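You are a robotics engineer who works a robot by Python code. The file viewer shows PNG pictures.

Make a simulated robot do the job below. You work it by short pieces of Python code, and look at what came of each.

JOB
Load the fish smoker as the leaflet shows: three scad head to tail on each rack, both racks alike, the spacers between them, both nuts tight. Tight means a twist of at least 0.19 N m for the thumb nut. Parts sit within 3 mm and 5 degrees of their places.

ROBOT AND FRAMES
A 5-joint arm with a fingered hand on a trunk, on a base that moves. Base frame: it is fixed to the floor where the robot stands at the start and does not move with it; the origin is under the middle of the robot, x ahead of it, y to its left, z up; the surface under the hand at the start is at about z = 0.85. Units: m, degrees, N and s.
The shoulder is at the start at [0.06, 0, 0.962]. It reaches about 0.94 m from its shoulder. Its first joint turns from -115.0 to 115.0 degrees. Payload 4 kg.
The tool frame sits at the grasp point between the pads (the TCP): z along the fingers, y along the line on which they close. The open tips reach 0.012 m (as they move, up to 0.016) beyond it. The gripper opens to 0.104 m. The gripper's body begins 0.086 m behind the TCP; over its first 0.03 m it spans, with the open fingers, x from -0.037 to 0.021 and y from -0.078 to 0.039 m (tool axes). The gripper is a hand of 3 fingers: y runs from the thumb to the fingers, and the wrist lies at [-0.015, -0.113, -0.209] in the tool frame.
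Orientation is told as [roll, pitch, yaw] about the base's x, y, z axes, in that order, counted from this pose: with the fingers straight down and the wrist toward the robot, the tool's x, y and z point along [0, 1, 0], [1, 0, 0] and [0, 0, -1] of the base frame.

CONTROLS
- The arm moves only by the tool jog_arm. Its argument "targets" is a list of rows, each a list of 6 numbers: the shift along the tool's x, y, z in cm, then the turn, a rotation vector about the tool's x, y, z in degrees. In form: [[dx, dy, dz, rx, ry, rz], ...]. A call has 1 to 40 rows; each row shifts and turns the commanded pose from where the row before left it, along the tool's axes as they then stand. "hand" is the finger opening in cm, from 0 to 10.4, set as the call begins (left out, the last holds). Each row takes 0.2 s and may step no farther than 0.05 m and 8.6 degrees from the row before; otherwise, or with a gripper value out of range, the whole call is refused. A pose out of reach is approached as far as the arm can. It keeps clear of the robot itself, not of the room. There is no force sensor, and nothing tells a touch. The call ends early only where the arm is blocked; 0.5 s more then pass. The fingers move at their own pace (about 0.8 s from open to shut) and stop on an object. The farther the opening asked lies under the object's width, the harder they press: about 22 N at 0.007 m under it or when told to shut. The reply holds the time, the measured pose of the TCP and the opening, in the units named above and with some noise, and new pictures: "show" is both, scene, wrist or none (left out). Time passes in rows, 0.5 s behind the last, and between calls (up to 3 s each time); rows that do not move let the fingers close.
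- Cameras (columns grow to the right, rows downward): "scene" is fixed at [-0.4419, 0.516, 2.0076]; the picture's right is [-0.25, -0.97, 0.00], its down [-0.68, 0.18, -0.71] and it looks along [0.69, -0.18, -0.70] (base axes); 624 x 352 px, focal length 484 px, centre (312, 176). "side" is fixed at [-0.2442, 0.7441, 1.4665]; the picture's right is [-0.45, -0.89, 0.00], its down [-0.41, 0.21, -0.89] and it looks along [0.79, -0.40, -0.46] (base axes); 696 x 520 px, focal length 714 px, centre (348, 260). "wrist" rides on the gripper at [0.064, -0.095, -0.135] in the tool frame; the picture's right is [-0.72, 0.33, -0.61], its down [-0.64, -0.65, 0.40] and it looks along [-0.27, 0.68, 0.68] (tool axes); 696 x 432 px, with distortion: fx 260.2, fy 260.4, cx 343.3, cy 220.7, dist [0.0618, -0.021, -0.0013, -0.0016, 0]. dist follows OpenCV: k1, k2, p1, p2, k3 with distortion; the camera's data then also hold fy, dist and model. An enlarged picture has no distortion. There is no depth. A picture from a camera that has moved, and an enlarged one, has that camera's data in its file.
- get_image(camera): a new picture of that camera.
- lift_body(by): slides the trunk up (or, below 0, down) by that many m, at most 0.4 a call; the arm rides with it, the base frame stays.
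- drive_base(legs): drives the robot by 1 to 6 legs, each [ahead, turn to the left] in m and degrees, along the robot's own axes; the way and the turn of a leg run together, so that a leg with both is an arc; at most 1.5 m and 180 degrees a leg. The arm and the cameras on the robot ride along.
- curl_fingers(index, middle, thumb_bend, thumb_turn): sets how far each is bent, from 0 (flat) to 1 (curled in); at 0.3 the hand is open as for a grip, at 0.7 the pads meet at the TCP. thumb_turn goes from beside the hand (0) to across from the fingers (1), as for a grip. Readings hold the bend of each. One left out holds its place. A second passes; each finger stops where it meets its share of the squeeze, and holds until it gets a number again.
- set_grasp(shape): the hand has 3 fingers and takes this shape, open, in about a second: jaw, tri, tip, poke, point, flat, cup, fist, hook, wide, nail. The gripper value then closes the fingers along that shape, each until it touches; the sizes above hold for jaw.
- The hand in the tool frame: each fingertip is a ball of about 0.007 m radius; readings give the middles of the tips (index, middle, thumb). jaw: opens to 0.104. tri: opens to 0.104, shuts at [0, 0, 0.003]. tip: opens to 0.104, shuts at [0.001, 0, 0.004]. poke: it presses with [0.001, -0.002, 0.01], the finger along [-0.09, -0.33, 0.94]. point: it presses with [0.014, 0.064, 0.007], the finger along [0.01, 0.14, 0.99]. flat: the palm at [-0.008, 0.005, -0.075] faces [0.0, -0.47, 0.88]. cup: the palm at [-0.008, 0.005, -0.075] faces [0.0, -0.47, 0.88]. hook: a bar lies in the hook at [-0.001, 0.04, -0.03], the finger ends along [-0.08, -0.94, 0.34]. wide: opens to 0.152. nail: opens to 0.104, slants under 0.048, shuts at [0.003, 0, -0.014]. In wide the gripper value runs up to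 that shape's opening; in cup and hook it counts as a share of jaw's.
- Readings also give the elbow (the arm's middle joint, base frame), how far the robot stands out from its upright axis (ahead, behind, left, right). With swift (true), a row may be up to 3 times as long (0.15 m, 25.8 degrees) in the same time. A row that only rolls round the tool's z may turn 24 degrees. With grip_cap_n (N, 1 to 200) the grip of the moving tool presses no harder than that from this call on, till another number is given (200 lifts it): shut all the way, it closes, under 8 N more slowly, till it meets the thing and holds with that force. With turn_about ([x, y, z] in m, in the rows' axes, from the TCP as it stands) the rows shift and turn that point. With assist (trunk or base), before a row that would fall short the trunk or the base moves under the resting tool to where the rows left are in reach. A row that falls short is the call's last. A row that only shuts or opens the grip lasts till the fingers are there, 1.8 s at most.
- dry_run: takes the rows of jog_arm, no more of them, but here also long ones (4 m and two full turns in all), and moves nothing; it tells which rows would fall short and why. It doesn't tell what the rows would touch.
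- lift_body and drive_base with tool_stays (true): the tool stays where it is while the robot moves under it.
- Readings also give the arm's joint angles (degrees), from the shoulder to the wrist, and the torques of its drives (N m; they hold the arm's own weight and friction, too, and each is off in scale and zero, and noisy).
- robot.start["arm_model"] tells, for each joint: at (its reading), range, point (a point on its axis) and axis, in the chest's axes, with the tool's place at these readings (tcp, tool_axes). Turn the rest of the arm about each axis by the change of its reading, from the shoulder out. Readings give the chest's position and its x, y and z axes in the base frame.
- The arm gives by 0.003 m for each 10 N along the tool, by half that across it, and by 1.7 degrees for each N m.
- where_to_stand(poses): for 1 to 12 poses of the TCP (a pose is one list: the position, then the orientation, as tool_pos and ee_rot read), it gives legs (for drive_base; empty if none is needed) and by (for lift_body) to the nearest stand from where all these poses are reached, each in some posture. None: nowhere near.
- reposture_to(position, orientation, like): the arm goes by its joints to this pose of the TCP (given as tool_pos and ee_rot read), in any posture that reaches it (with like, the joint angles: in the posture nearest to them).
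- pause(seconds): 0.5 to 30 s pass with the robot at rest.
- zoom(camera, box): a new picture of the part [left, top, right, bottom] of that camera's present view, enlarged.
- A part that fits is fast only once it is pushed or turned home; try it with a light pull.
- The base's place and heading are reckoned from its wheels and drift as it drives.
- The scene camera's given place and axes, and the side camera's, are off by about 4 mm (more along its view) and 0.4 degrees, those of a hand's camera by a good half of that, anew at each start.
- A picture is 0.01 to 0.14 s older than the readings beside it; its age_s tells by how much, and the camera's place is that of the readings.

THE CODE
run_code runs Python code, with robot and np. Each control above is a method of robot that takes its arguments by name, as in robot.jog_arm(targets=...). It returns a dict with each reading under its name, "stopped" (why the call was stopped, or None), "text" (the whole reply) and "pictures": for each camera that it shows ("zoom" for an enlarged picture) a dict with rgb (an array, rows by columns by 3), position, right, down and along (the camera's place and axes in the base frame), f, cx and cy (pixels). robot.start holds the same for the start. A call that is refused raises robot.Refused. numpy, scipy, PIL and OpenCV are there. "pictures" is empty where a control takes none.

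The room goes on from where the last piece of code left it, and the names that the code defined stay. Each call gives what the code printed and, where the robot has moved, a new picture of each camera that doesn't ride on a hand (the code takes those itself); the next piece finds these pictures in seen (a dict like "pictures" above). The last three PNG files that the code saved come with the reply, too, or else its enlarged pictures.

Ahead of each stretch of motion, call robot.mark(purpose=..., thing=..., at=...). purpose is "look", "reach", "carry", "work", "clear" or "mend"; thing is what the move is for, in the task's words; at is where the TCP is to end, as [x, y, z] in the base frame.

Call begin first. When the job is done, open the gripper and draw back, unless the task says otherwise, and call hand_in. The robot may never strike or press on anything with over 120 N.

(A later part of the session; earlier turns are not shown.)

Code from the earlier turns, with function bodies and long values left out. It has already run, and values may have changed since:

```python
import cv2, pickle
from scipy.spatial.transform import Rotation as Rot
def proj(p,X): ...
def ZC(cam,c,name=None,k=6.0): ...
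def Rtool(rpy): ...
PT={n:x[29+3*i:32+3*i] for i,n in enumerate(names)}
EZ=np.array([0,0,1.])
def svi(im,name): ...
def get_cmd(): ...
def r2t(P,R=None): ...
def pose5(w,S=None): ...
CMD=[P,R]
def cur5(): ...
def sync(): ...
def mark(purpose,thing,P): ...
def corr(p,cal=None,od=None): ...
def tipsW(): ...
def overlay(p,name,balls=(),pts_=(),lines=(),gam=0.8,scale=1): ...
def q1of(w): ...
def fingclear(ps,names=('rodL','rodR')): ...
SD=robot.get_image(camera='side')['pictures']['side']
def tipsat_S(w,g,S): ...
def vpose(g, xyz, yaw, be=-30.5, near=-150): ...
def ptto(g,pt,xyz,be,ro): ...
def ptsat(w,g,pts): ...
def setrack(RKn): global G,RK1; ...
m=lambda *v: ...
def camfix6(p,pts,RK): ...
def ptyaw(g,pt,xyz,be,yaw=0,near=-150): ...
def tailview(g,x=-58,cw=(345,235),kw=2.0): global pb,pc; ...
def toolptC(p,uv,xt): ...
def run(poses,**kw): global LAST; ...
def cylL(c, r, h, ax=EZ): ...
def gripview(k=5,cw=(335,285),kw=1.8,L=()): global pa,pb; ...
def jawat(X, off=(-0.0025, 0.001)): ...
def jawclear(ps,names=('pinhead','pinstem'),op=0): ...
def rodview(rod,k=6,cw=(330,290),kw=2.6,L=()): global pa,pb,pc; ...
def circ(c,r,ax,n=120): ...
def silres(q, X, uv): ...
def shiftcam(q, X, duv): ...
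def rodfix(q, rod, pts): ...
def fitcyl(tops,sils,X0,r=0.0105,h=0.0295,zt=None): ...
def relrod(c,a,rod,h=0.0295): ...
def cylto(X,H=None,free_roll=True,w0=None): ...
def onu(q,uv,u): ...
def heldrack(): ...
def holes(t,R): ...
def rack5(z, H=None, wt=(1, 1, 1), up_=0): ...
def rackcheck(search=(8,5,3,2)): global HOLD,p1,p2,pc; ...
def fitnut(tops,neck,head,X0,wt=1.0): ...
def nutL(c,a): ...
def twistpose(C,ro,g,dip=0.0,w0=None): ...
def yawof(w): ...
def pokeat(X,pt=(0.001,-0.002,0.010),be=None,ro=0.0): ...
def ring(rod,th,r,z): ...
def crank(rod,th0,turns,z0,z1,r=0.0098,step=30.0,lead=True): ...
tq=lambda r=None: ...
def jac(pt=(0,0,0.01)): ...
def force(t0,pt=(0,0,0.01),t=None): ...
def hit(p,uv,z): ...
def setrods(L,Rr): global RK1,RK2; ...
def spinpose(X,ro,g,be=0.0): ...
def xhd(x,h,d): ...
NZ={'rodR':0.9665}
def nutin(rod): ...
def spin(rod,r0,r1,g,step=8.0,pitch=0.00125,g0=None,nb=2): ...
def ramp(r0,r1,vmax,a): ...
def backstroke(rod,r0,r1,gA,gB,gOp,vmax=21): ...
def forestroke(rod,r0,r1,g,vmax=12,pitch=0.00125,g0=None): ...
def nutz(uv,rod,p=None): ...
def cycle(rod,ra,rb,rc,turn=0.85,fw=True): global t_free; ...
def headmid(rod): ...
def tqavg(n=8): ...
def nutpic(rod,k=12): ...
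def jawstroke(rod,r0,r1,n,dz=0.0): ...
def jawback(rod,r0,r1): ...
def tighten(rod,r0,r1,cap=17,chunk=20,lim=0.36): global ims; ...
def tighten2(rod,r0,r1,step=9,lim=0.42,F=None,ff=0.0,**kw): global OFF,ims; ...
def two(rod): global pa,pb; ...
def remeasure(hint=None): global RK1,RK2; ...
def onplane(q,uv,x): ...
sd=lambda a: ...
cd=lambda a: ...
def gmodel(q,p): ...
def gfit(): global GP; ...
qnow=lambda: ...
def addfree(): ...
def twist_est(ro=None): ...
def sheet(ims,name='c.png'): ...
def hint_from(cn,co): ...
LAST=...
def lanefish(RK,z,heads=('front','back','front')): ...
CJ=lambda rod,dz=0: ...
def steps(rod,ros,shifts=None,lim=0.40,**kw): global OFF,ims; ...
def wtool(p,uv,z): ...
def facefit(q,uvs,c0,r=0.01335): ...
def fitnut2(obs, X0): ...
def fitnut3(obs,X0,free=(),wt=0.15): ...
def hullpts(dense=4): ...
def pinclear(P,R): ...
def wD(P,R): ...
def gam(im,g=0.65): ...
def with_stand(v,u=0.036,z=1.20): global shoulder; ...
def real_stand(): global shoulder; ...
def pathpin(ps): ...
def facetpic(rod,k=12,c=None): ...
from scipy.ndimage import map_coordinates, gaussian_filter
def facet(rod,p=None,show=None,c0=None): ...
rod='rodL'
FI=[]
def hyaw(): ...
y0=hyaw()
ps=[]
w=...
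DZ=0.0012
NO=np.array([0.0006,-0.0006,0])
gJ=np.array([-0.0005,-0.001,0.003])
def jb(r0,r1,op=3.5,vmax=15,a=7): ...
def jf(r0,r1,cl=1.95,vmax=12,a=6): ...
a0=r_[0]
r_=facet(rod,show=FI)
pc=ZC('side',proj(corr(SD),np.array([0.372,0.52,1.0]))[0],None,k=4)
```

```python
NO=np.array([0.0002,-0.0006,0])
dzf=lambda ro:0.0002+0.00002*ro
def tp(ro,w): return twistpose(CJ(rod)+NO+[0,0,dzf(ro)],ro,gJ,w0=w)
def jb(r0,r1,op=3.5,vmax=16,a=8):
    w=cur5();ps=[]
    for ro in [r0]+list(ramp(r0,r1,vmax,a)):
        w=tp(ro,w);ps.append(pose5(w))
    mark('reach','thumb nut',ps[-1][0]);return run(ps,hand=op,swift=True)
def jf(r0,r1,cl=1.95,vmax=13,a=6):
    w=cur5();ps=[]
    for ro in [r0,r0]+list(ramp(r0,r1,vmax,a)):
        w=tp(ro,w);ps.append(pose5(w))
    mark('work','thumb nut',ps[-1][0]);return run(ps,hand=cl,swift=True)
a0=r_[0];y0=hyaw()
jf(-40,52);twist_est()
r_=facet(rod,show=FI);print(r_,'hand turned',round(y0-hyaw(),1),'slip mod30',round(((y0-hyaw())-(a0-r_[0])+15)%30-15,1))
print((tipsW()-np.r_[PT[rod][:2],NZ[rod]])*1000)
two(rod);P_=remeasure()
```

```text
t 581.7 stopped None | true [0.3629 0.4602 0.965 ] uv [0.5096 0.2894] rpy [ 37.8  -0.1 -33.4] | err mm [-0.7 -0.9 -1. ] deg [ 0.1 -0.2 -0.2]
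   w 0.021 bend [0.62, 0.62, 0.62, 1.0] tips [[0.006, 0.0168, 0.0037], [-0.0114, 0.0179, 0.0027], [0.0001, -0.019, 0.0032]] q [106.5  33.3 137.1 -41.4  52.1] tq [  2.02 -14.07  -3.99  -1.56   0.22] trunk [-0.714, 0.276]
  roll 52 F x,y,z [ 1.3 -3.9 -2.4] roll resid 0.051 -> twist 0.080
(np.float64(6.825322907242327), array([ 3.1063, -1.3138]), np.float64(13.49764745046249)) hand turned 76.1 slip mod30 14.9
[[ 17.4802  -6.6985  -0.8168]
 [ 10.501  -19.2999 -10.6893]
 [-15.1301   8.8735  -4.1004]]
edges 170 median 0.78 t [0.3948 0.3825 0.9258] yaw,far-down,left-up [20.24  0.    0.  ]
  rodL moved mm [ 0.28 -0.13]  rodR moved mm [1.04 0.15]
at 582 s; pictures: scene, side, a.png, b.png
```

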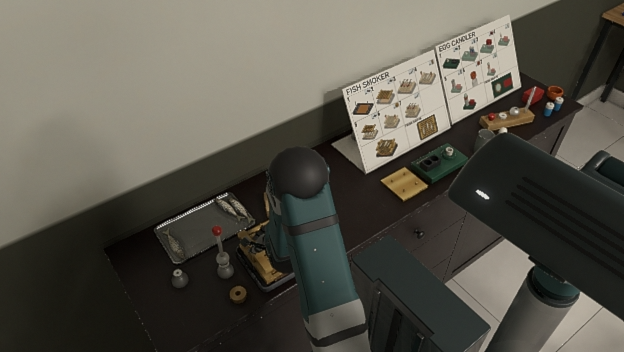

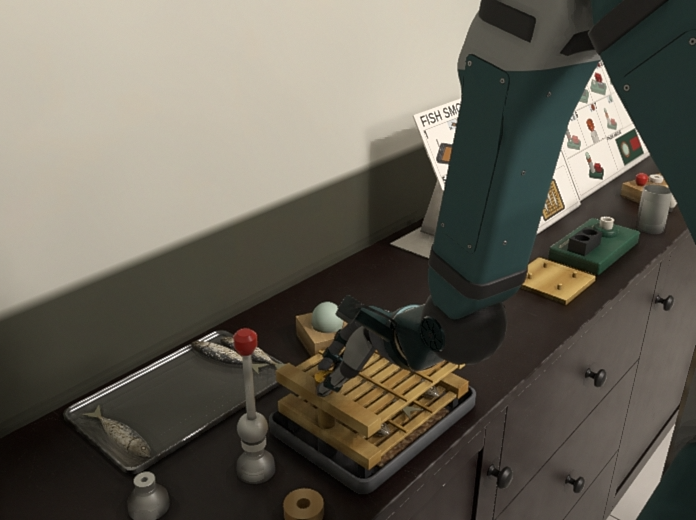

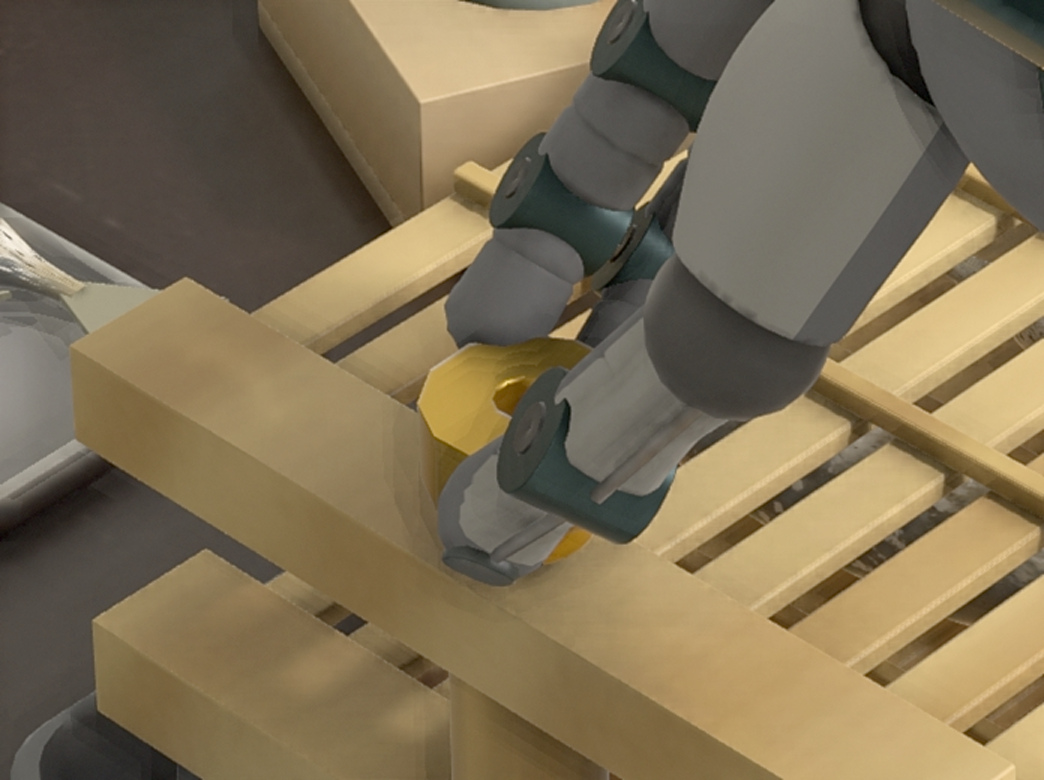

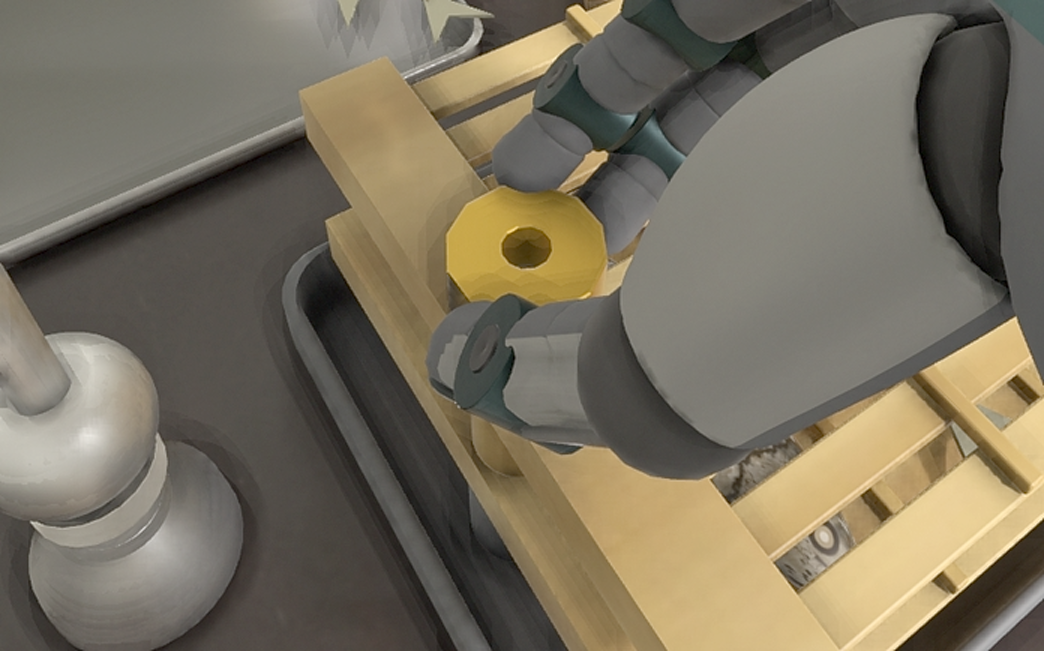

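```python
def sidenut(rod,show=None):
    c=np.r_[PT[rod][:2],NZ[rod]];p=ZC('side',proj(corr(SD),c-[0,0,0.004])[0],None,k=12)
    a,o,r=facet(rod,p=p,show=show);d=c-corr(p)['position'];h=d[:2]/np.linalg.norm(d[:2]);tn=-d[2]/np.linalg.norm(d[:2])
    z=NZ[rod]+(o@h)*tn/1000;lat=o@np.array([h[1],-h[0]])
    return a,z,lat,r
FI=[]
jb(52,-50);r1=sidenut(rod,FI);print('side',r1);y0=hyaw();a0=facet(rod,show=FI)[0];print(a0)
print((tipsW()-np.r_[PT[rod][:2],NZ[rod]])*1000)
jf(-50,54);twist_est();y1=hyaw();r_=facet(rod,show=FI);print(r_)
jb(54,-50);r2=sidenut(rod,FI);print('side',r2,'hand turned',y0-y1,'nut mod30',(r1[0]-r2[0])%30,'dz->deg',(r1[1]-r2[1])/0.00125*360)
svi(np.hstack(FI),'f.png');two(rod)
```

```text
t 584.6 stopped None | true [0.3622 0.4622 0.9633] uv [0.5097 0.2915] rpy [-35.8  -0.   50.3] | err mm [-0.6 -2.7 -0.1] deg [-0.1 -0.1 -0. ]
   w 0.0323 bend [0.56, 0.56, 0.57, 1.0] tips [[0.0066, 0.0246, 0.0036], [-0.0107, 0.0248, 0.0042], [0.0, -0.025, 0.003]] q [ 99.8  30.6 134.2 -34.4 -50. ] tq [  0.53 -12.15  -3.27  -0.57   0.12] trunk [-0.714, 0.276]
side (np.float64(7.534070093699453), np.float64(0.965575845737678), np.float64(0.3572031244632104), np.float64(13.542004927250142))
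7.40329642325438
[[ 11.8327  19.7941 -10.0806]
 [ 23.0219  10.7556  -0.4474]
 [-16.0216 -21.5498  -5.7332]]
t 587.9 stopped None | true [0.3627 0.4608 0.9659] uv [0.5097 0.29  ] rpy [ 39.9  -0.1 -34.5] | err mm [-1.  -0.1 -0.1] deg [ 0.2 -0.2 -0. ]
   w 0.0212 bend [0.61, 0.61, 0.62, 1.0] tips [[0.0054, 0.0182, 0.0044], [-0.0113, 0.0184, 0.0038], [-0.001, -0.0204, 0.0035]] q [106.6  33.9 137.7 -43.8  54.1] tq [  0.28 -13.12  -2.4   -0.82   0.13] trunk [-0.714, 0.276]
  roll 54 F x,y,z [ 0.1 -0.1 -0.5] roll resid 0.032 -> twist 0.051
(np.float64(23.242106843080165), array([ 0.8404, -0.9979]), np.float64(13.499516390255298))
t 590.8 stopped None | true [0.3626 0.4642 0.9627] uv [0.5109 0.2932] rpy [-35.8   0.1  50.3] | err mm [-0.1 -0.7 -0.7] deg [-0.2 -0.1 -0. ]
   w 0.0339 bend [0.56, 0.57, 0.57, 1.0] tips [[0.0059, 0.0254, 0.0037], [-0.0109, 0.0255, 0.0042], [-0.0001, -0.0255, 0.0027]] q [ 99.7  30.8 134.  -34.3 -50.2] tq [ -0.15 -12.24  -3.08  -0.6    0.11] trunk [-0.714, 0.276]
side (np.float64(22.239343222036066), np.float64(0.9652544616712566), np.float64(0.2639019250849663), np.float64(13.460587167725464)) hand turned 84.79999999999998 nut mod30 15.294726871663388 dz->deg 92.55861112934838
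at 591 s; pictures: scene, side, f.png, a.png, b.png
```

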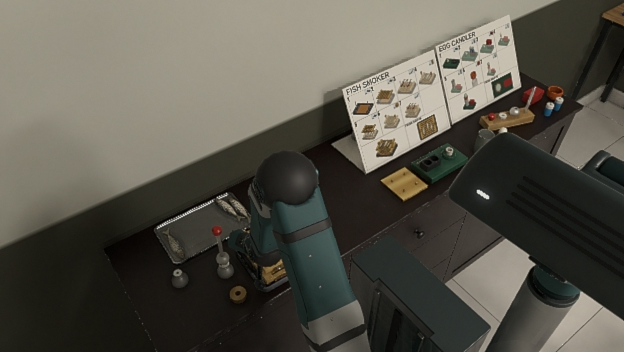

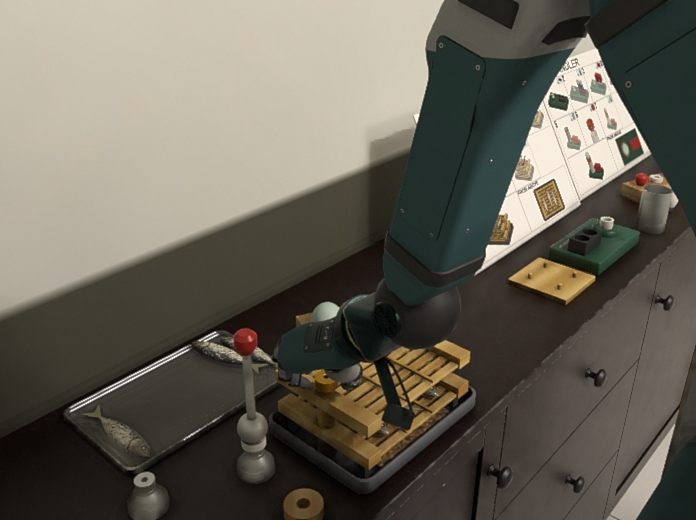

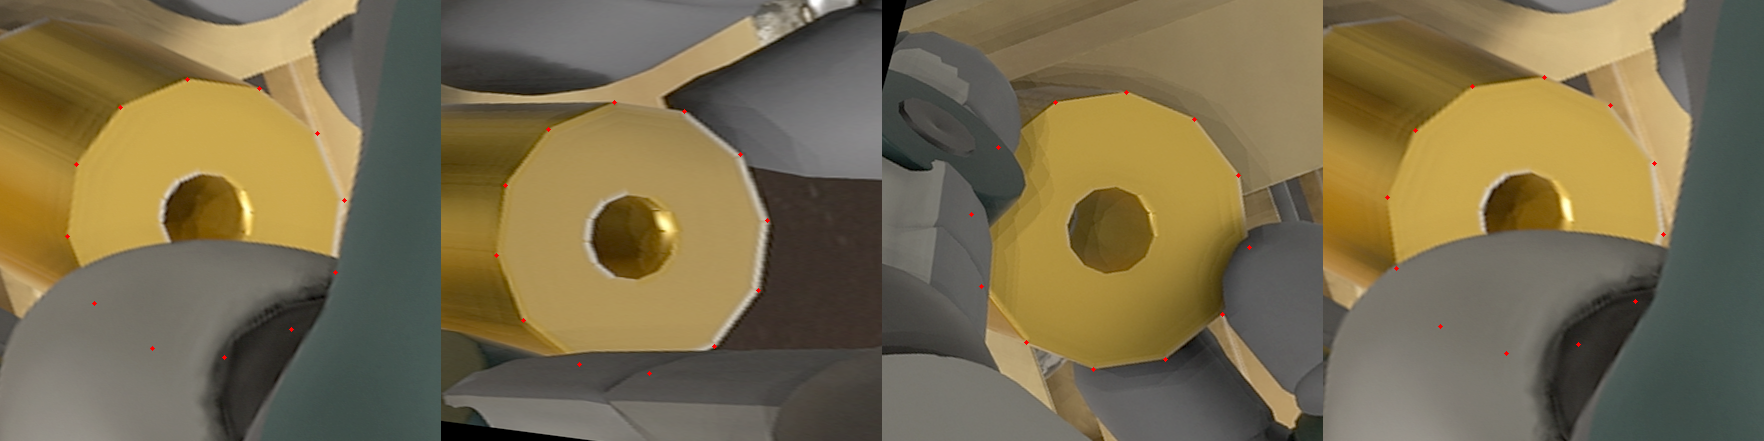

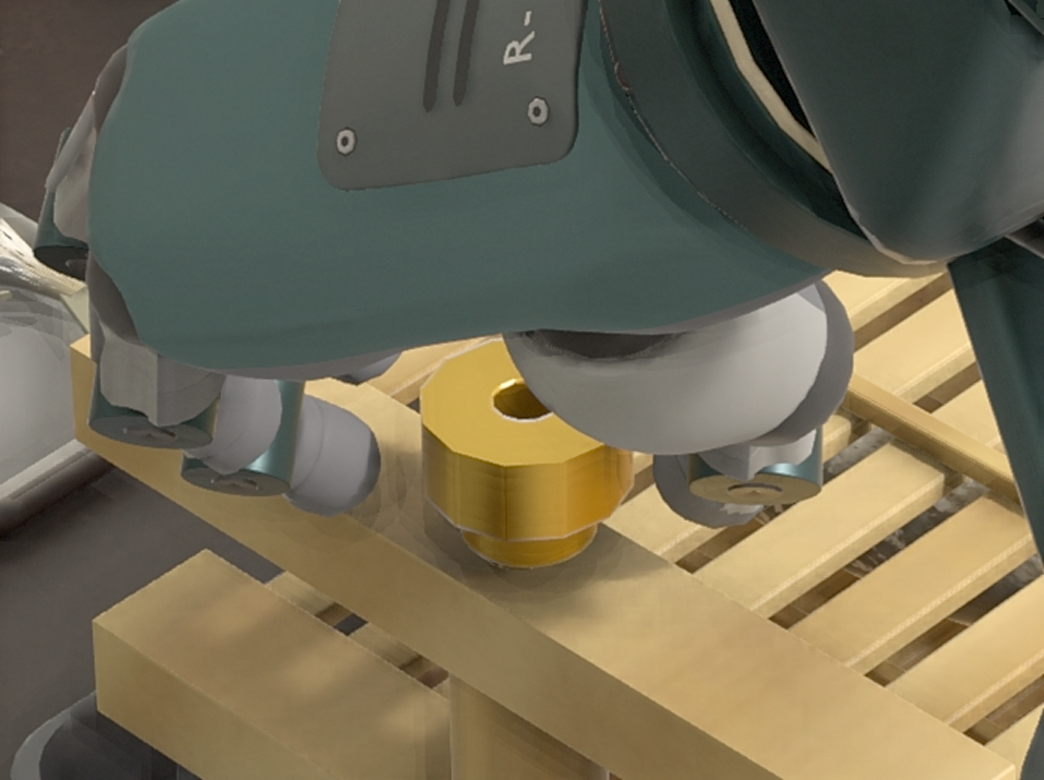

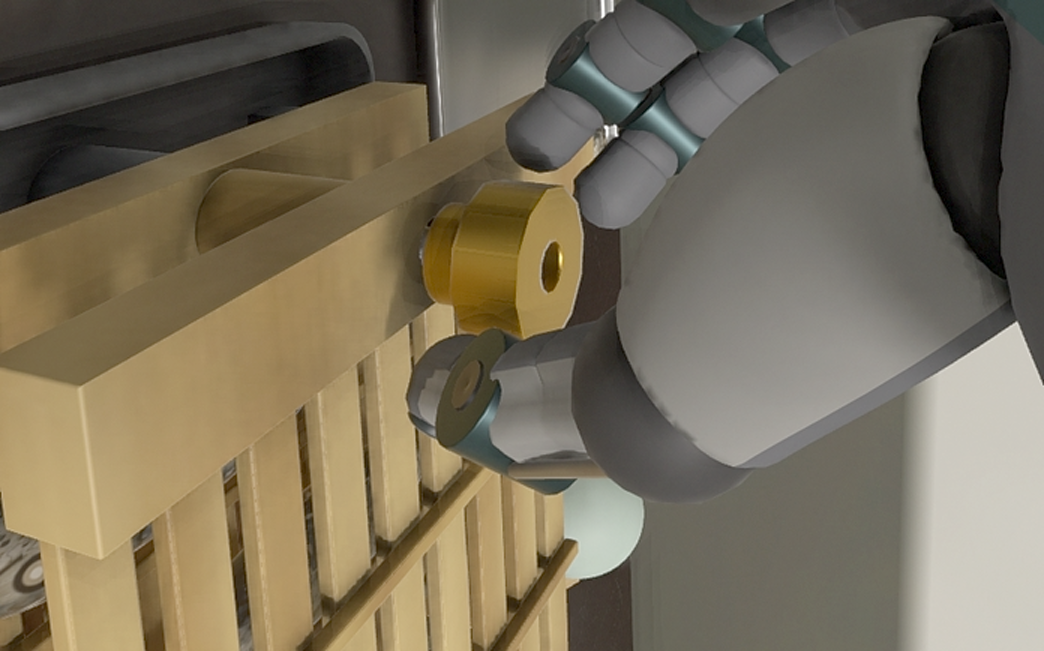

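```python
import io,contextlib
NZ[rod]=0.9654;SL=[r2]
def quiet(f,*a,**k):
    with contextlib.redirect_stdout(io.StringIO()) as b: r=f(*a,**k)
    return r
def cyc(n,r0=-50,r1=54):
    for i in range(n):
        if not quiet(jf,r0,r1): print('stopped',LAST['text']);return False
        T,F=quiet(twist_est);t=np.array(LAST['fingertips'])*1000;w_=LAST['width']
        if w_<0.0198 or np.hypot(*F[:2])>6.5: print('odd',w_,F,T,t);return False
        if not quiet(jb,r1,r0): print('stopped',LAST['text']);return False
        r=sidenut(rod);d=(SL[-1][0]-r[0])%30;SL.append(r);NZ[rod]=0.5*(NZ[rod]-0.00026)+0.5*r[1]
        Pm=r2t(np.array(LAST['tool_pos']));e=(Pm-r2t(CMD[0]))*1000
        print('t',LAST['time_s'],'turn mod30 %.0f z %.5f lat %.2f | w %.4f T %.3f'%(d,r[1],r[2],w_,T),'F',F.round(1),'err',e.round(1))
        if abs(r[2])>1.6 or abs(r[1]-NZ[rod])>0.0005: print('check');return False
    return True
cyc(5);two(rod)
```

```text
t 596.5 turn mod30 12 z 0.96480 lat 0.15 | w 0.0208 T 0.045 F [-0.   2.  -2.7] err [ 0.6 -0.8  0.1]
t 602.8 turn mod30 19 z 0.96473 lat 0.28 | w 0.0221 T 0.166 F [-0.7  1.7 -2.3] err [ 0.6 -0.7  0.4]
t 609.0 turn mod30 14 z 0.96449 lat 0.29 | w 0.0198 T -0.020 F [-1.8  1.9 -0.4] err [ 1.4 -1.4 -1.6]
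t 615.2 turn mod30 14 z 0.96425 lat 0.33 | w 0.0228 T 0.048 F [-1.1 -0.4  0.7] err [ 0.2 -1.8 -0.5]
t 621.3 turn mod30 13 z 0.96397 lat 0.32 | w 0.0213 T -0.026 F [-1.3  0.9 -0.4] err [ 0.6 -1.4 -1. ]
at 621 s; pictures: scene, side, a.png, b.png
```

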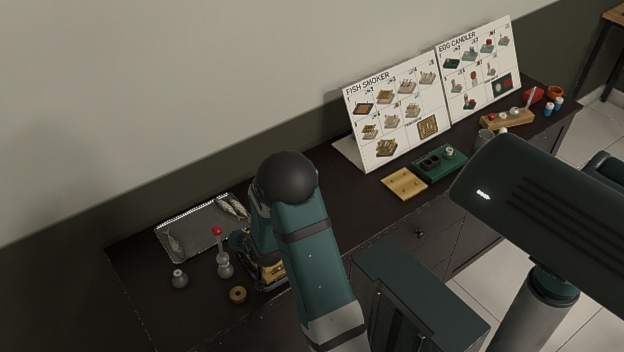

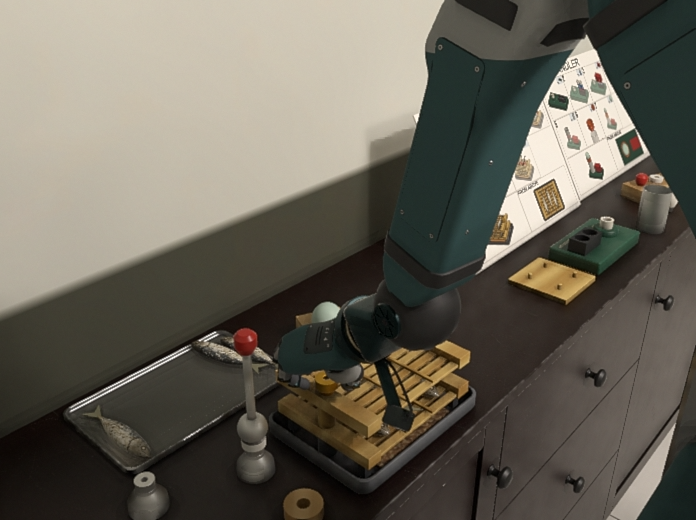

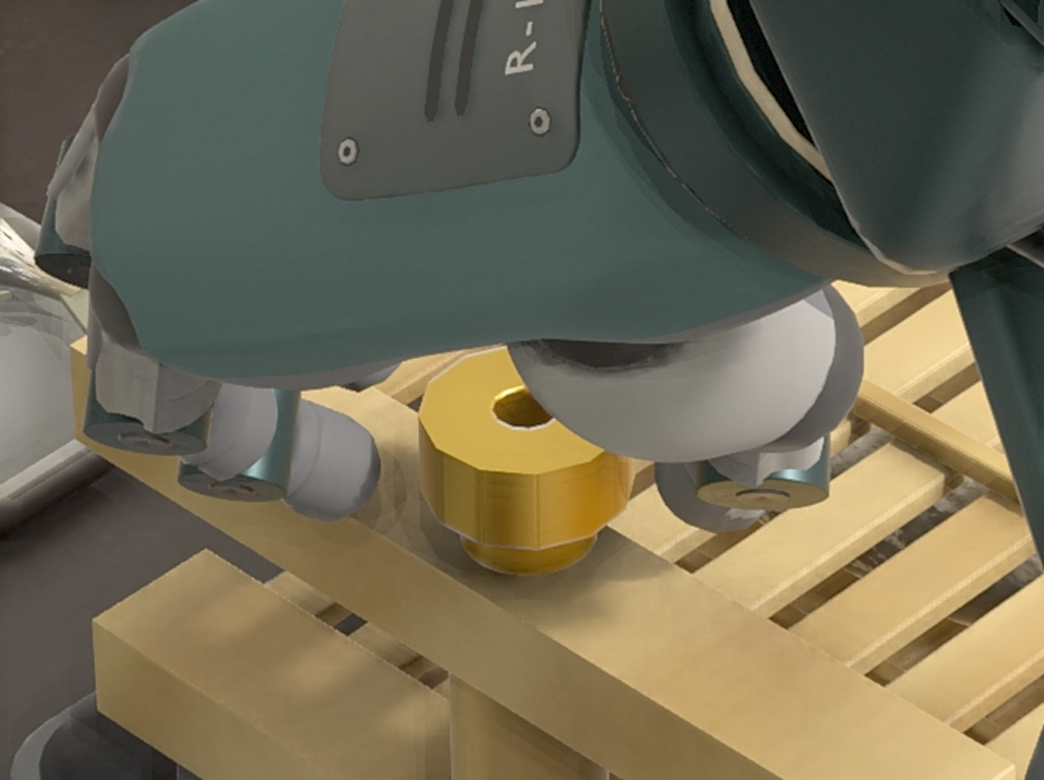

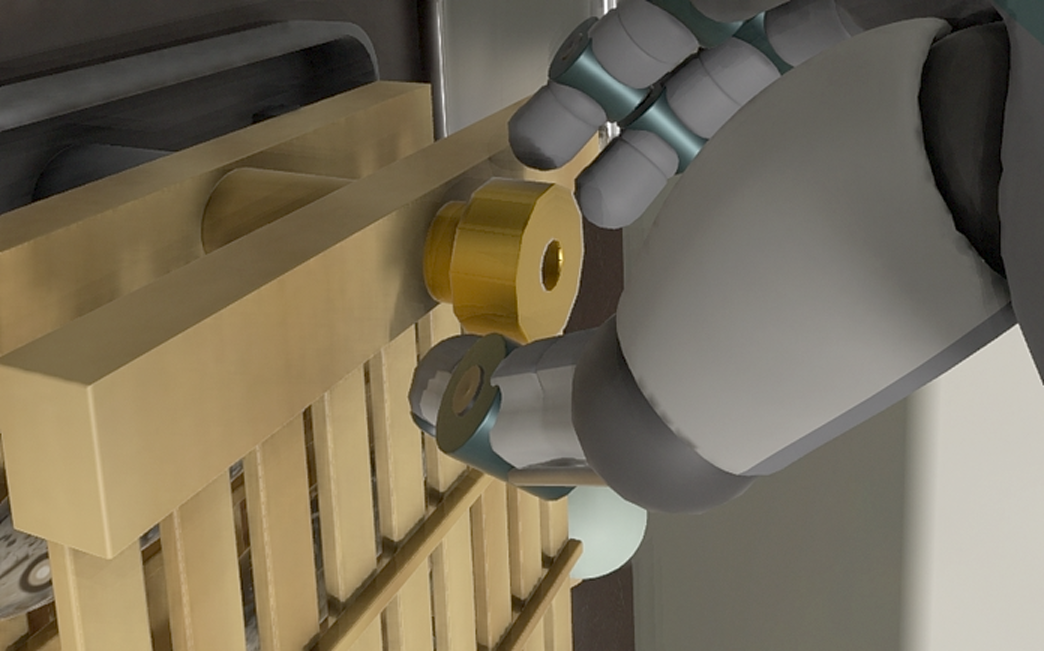

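```python
cyc(6);two(rod)
```

```text
t 628.0 turn mod30 18 z 0.96370 lat 0.23 | w 0.0222 T 0.008 F [-2.4  1.  -3.9] err [ 0.7 -1.4 -1. ]
t 634.4 turn mod30 4 z 0.96350 lat 0.28 | w 0.0206 T -0.007 F [-2.3 -0.1  0.7] err [-0.3 -1.2  0.2]
t 640.6 turn mod30 11 z 0.96329 lat 0.30 | w 0.0218 T 0.160 F [-1.6  3.  -3.9] err [ 1.4 -1.1 -1.1]
t 647.0 turn mod30 16 z 0.96303 lat 0.30 | w 0.0205 T 0.060 F [-3.8  1.7 -2.7] err [ 0.3 -0.5  0.7]
t 653.4 turn mod30 8 z 0.96279 lat 0.26 | w 0.0202 T 0.097 F [-0.1  2.4 -1.8] err [ 2.  -1.5 -0.2]
t 659.6 turn mod30 18 z 0.96264 lat 0.10 | w 0.0223 T 0.094 F [-3.8 -0.1 -4.9] err [ 2.6 -0.5 -0.5]
at 660 s; pictures: scene, side, a.png, b.png
```

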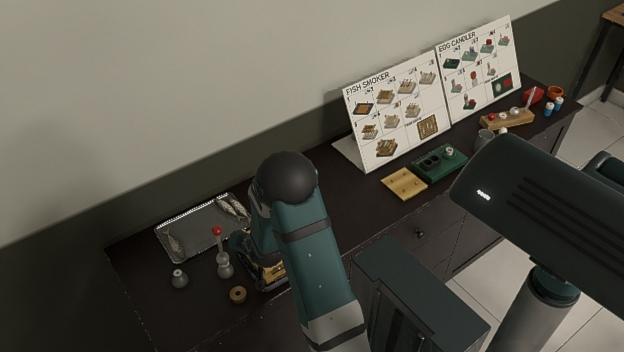

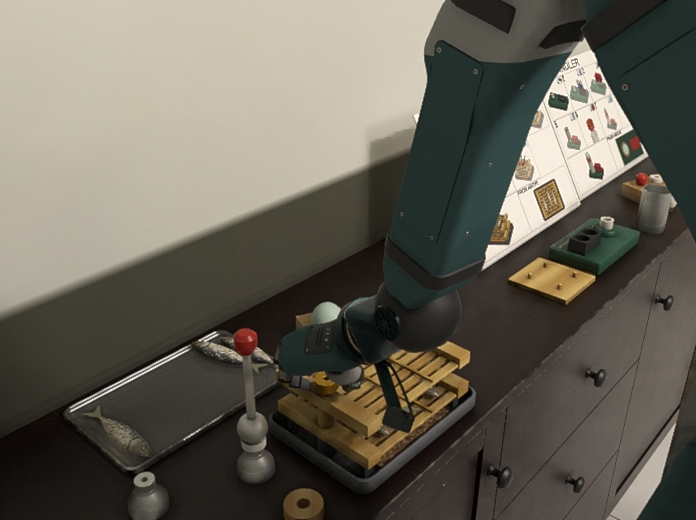

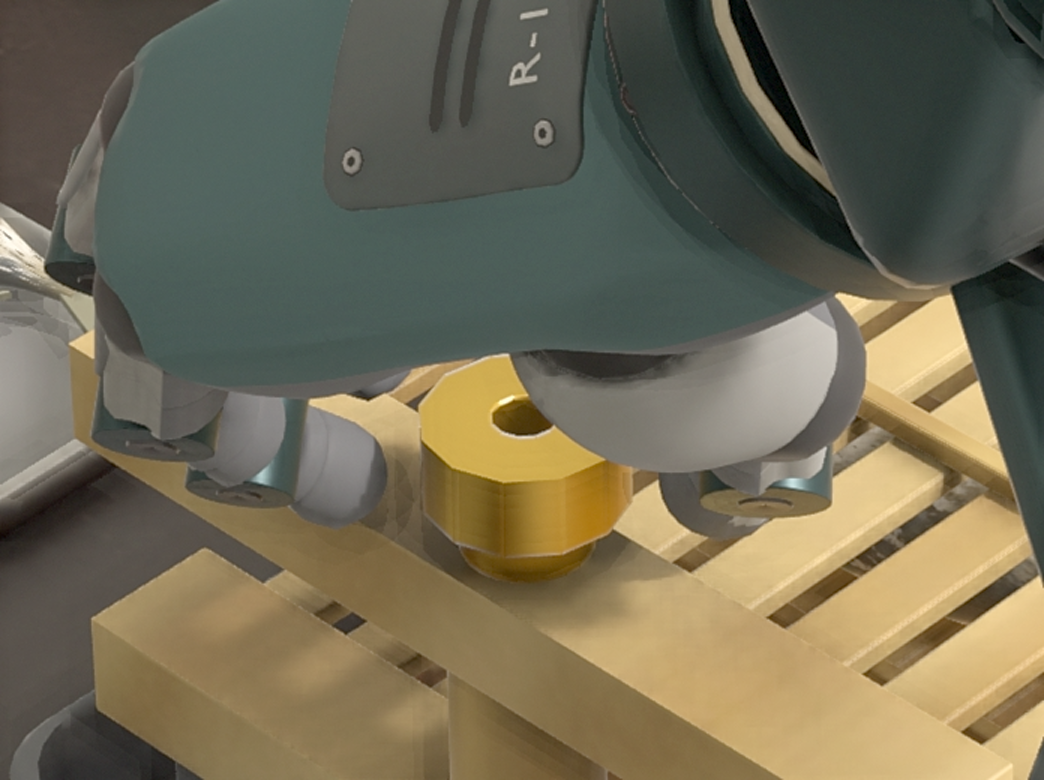

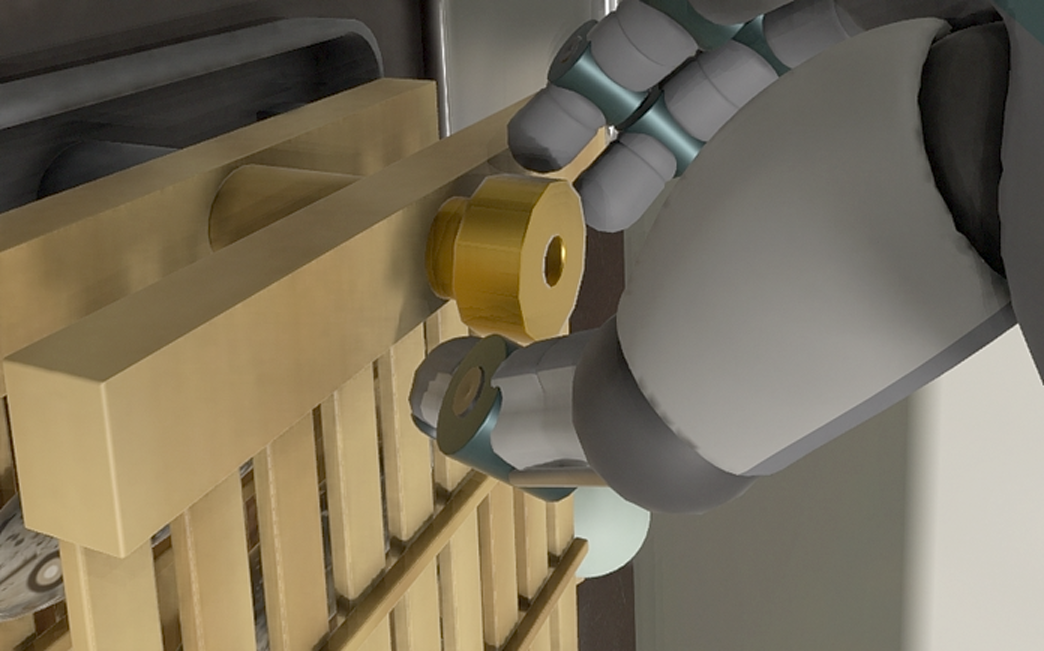

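```python
g=get_cmd();print((g[0]-CMD[0])*1000,np.degrees(Rot.from_matrix(g[1]@CMD[1].T).as_rotvec()))
c=np.r_[PT[rod][:2],0.945]
p=ZC('wrist',(305,250),None,k=8);overlay(p,'a.png',scale=1.5,gam=0.5)
p=ZC('side',proj(corr(SD),c+[0,0,0.005])[0],None,k=14);overlay(p,'b.png',scale=1.5,gam=0.5,lines=nutL(np.r_[PT[rod][:2],0.9615],EZ))
```

```text
[ 1.3295 -1.5402 -0.298 ] [-0.058  -0.1523 -0.113 ]
at 660 s; pictures: scene, side, a.png, b.png
```

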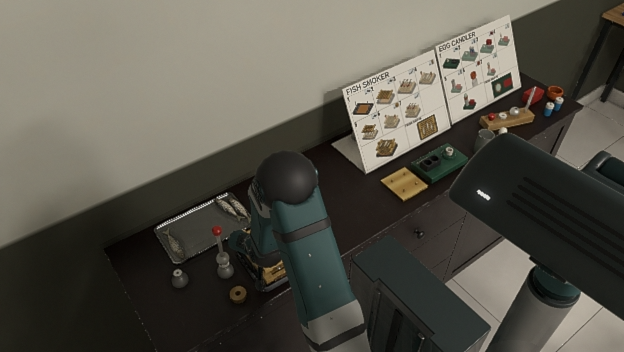

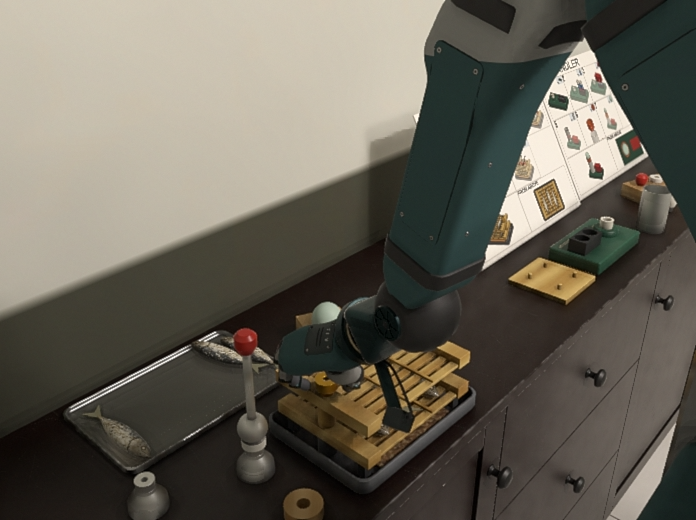

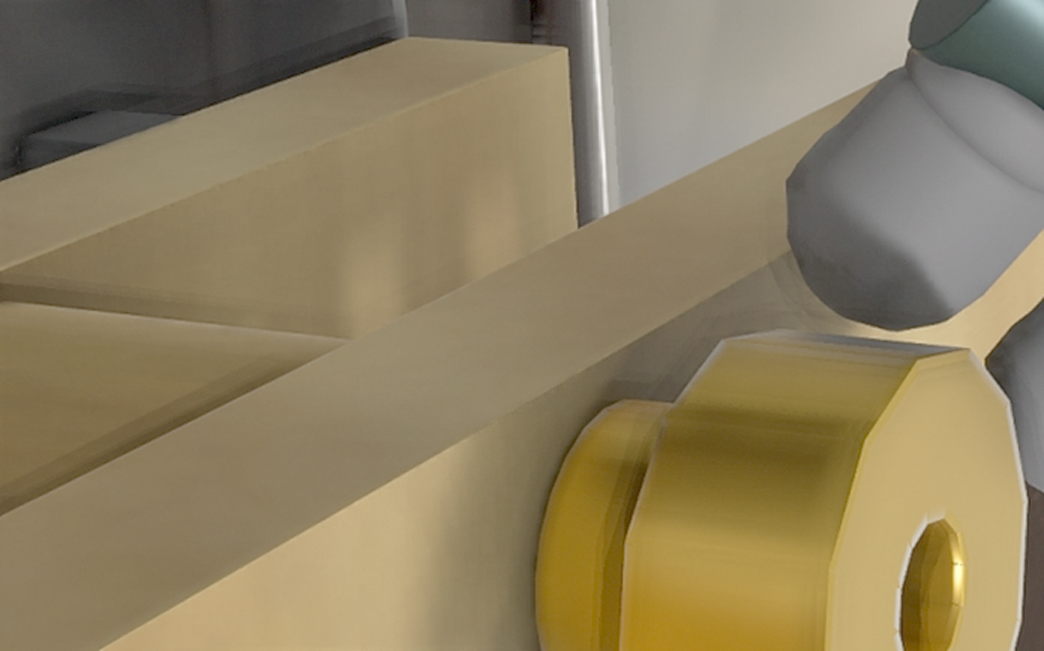

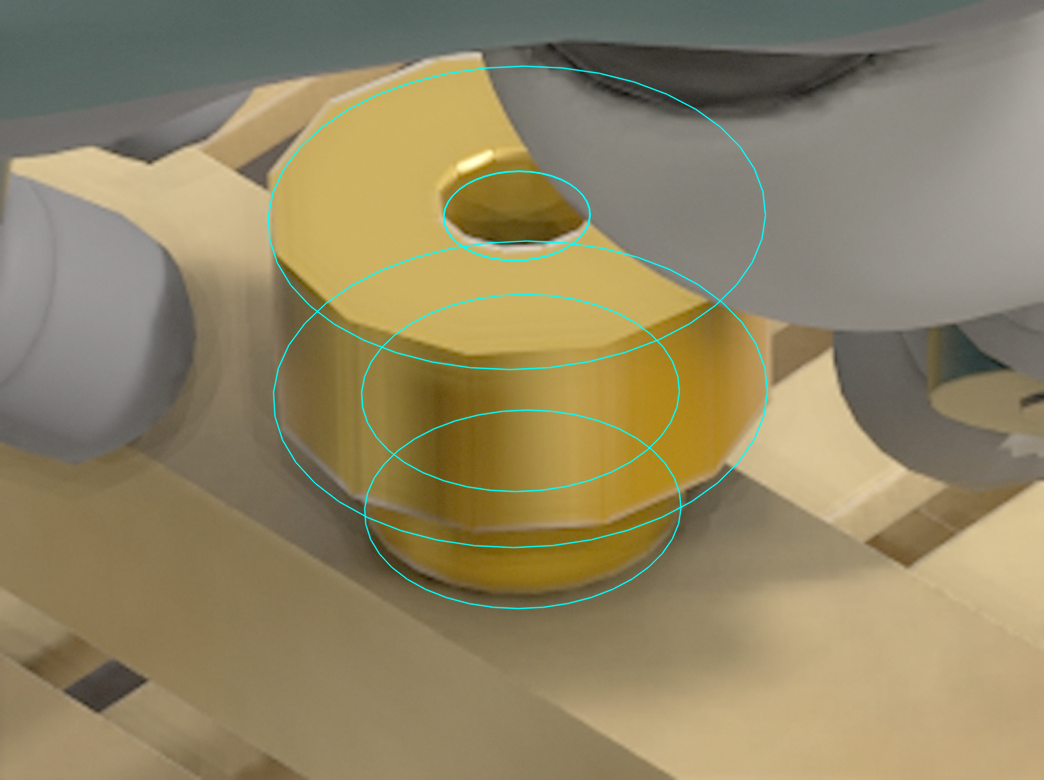

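```python
sync()
dzf=lambda ro:0.0006+0.000012*ro
cyc(2);two(rod)
```

```text
t 665.4 turn mod30 12 z 0.96240 lat 0.10 | w 0.0225 T 0.072 F [ 1.8  3.5 -2.5] err [-0.2  0.1 -0.2]
t 671.8 turn mod30 8 z 0.96217 lat 0.12 | w 0.0227 T 0.037 F [-1.   1.7 -0.7] err [ 0.6 -0.6 -0.8]
at 672 s; pictures: scene, side, a.png, b.png
```

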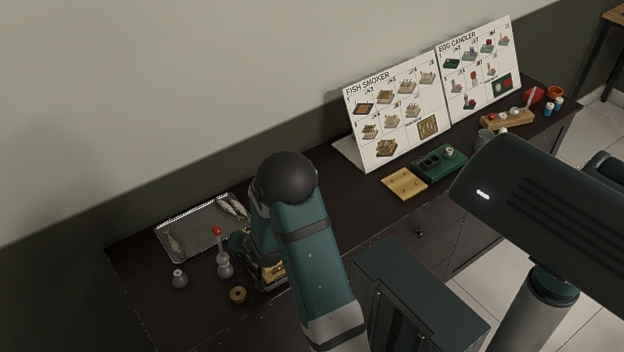

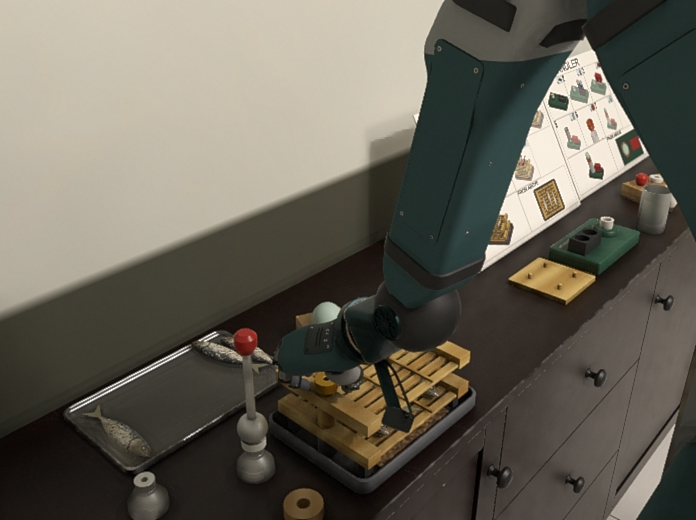

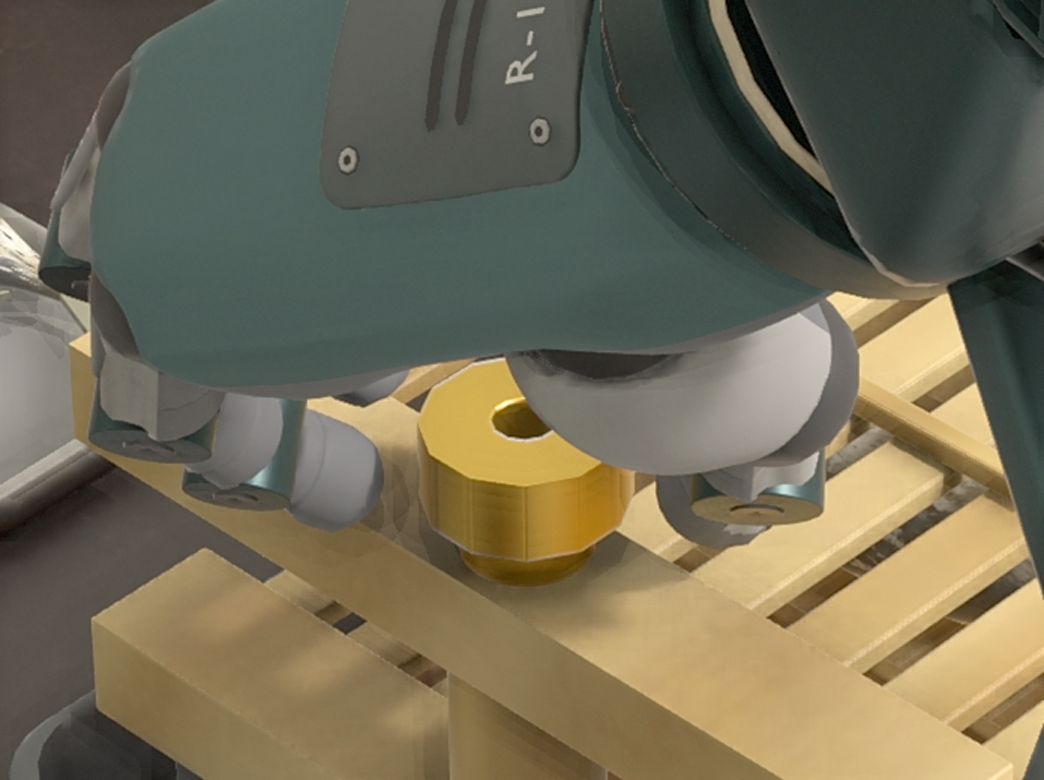

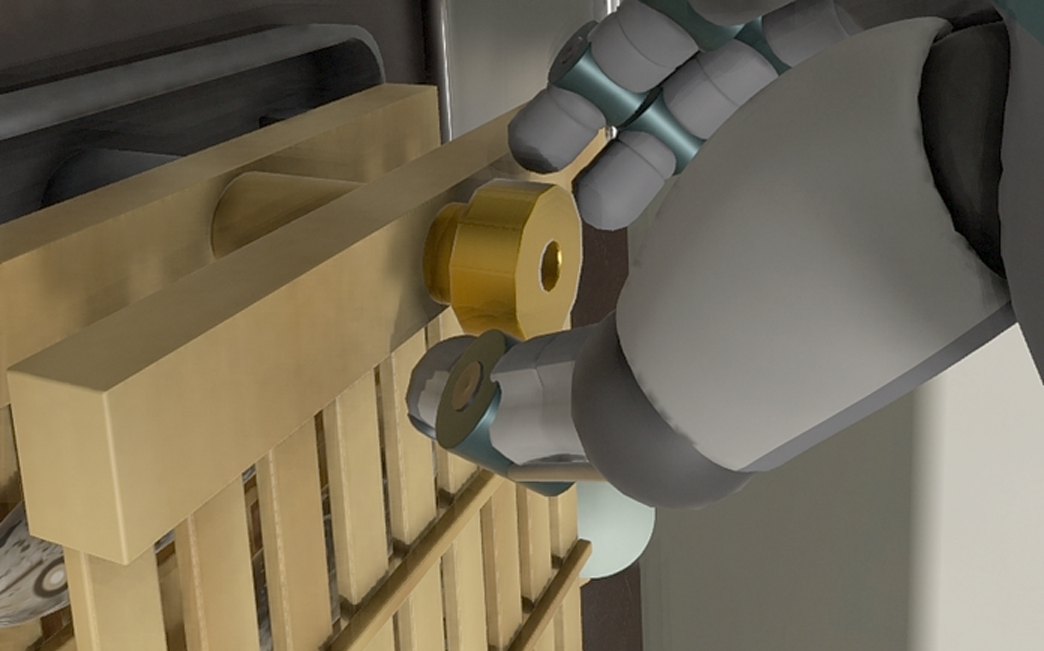

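```python
for i in range(2):
    a_=SL[-1];ok=cyc(1);d=(a_[0]-SL[-1][0])%30;dz=(a_[1]-SL[-1][1])*1000
    print('dz',round(dz,3))
    if not ok or dz<0.17 or not 3<d<22: break
two(rod)
```

```text
t 678.0 turn mod30 21 z 0.96191 lat 0.07 | w 0.0217 T 0.079 F [-1.3  5.  -3.3] err [1.3 0.1 0.1]
dz 0.258
t 684.1 turn mod30 17 z 0.96176 lat 0.08 | w 0.0225 T 0.190 F [-2.2  2.8 -1.5] err [ 1.3 -1.1 -0.6]
dz 0.145
at 684 s; pictures: scene, side, a.png, b.png
```

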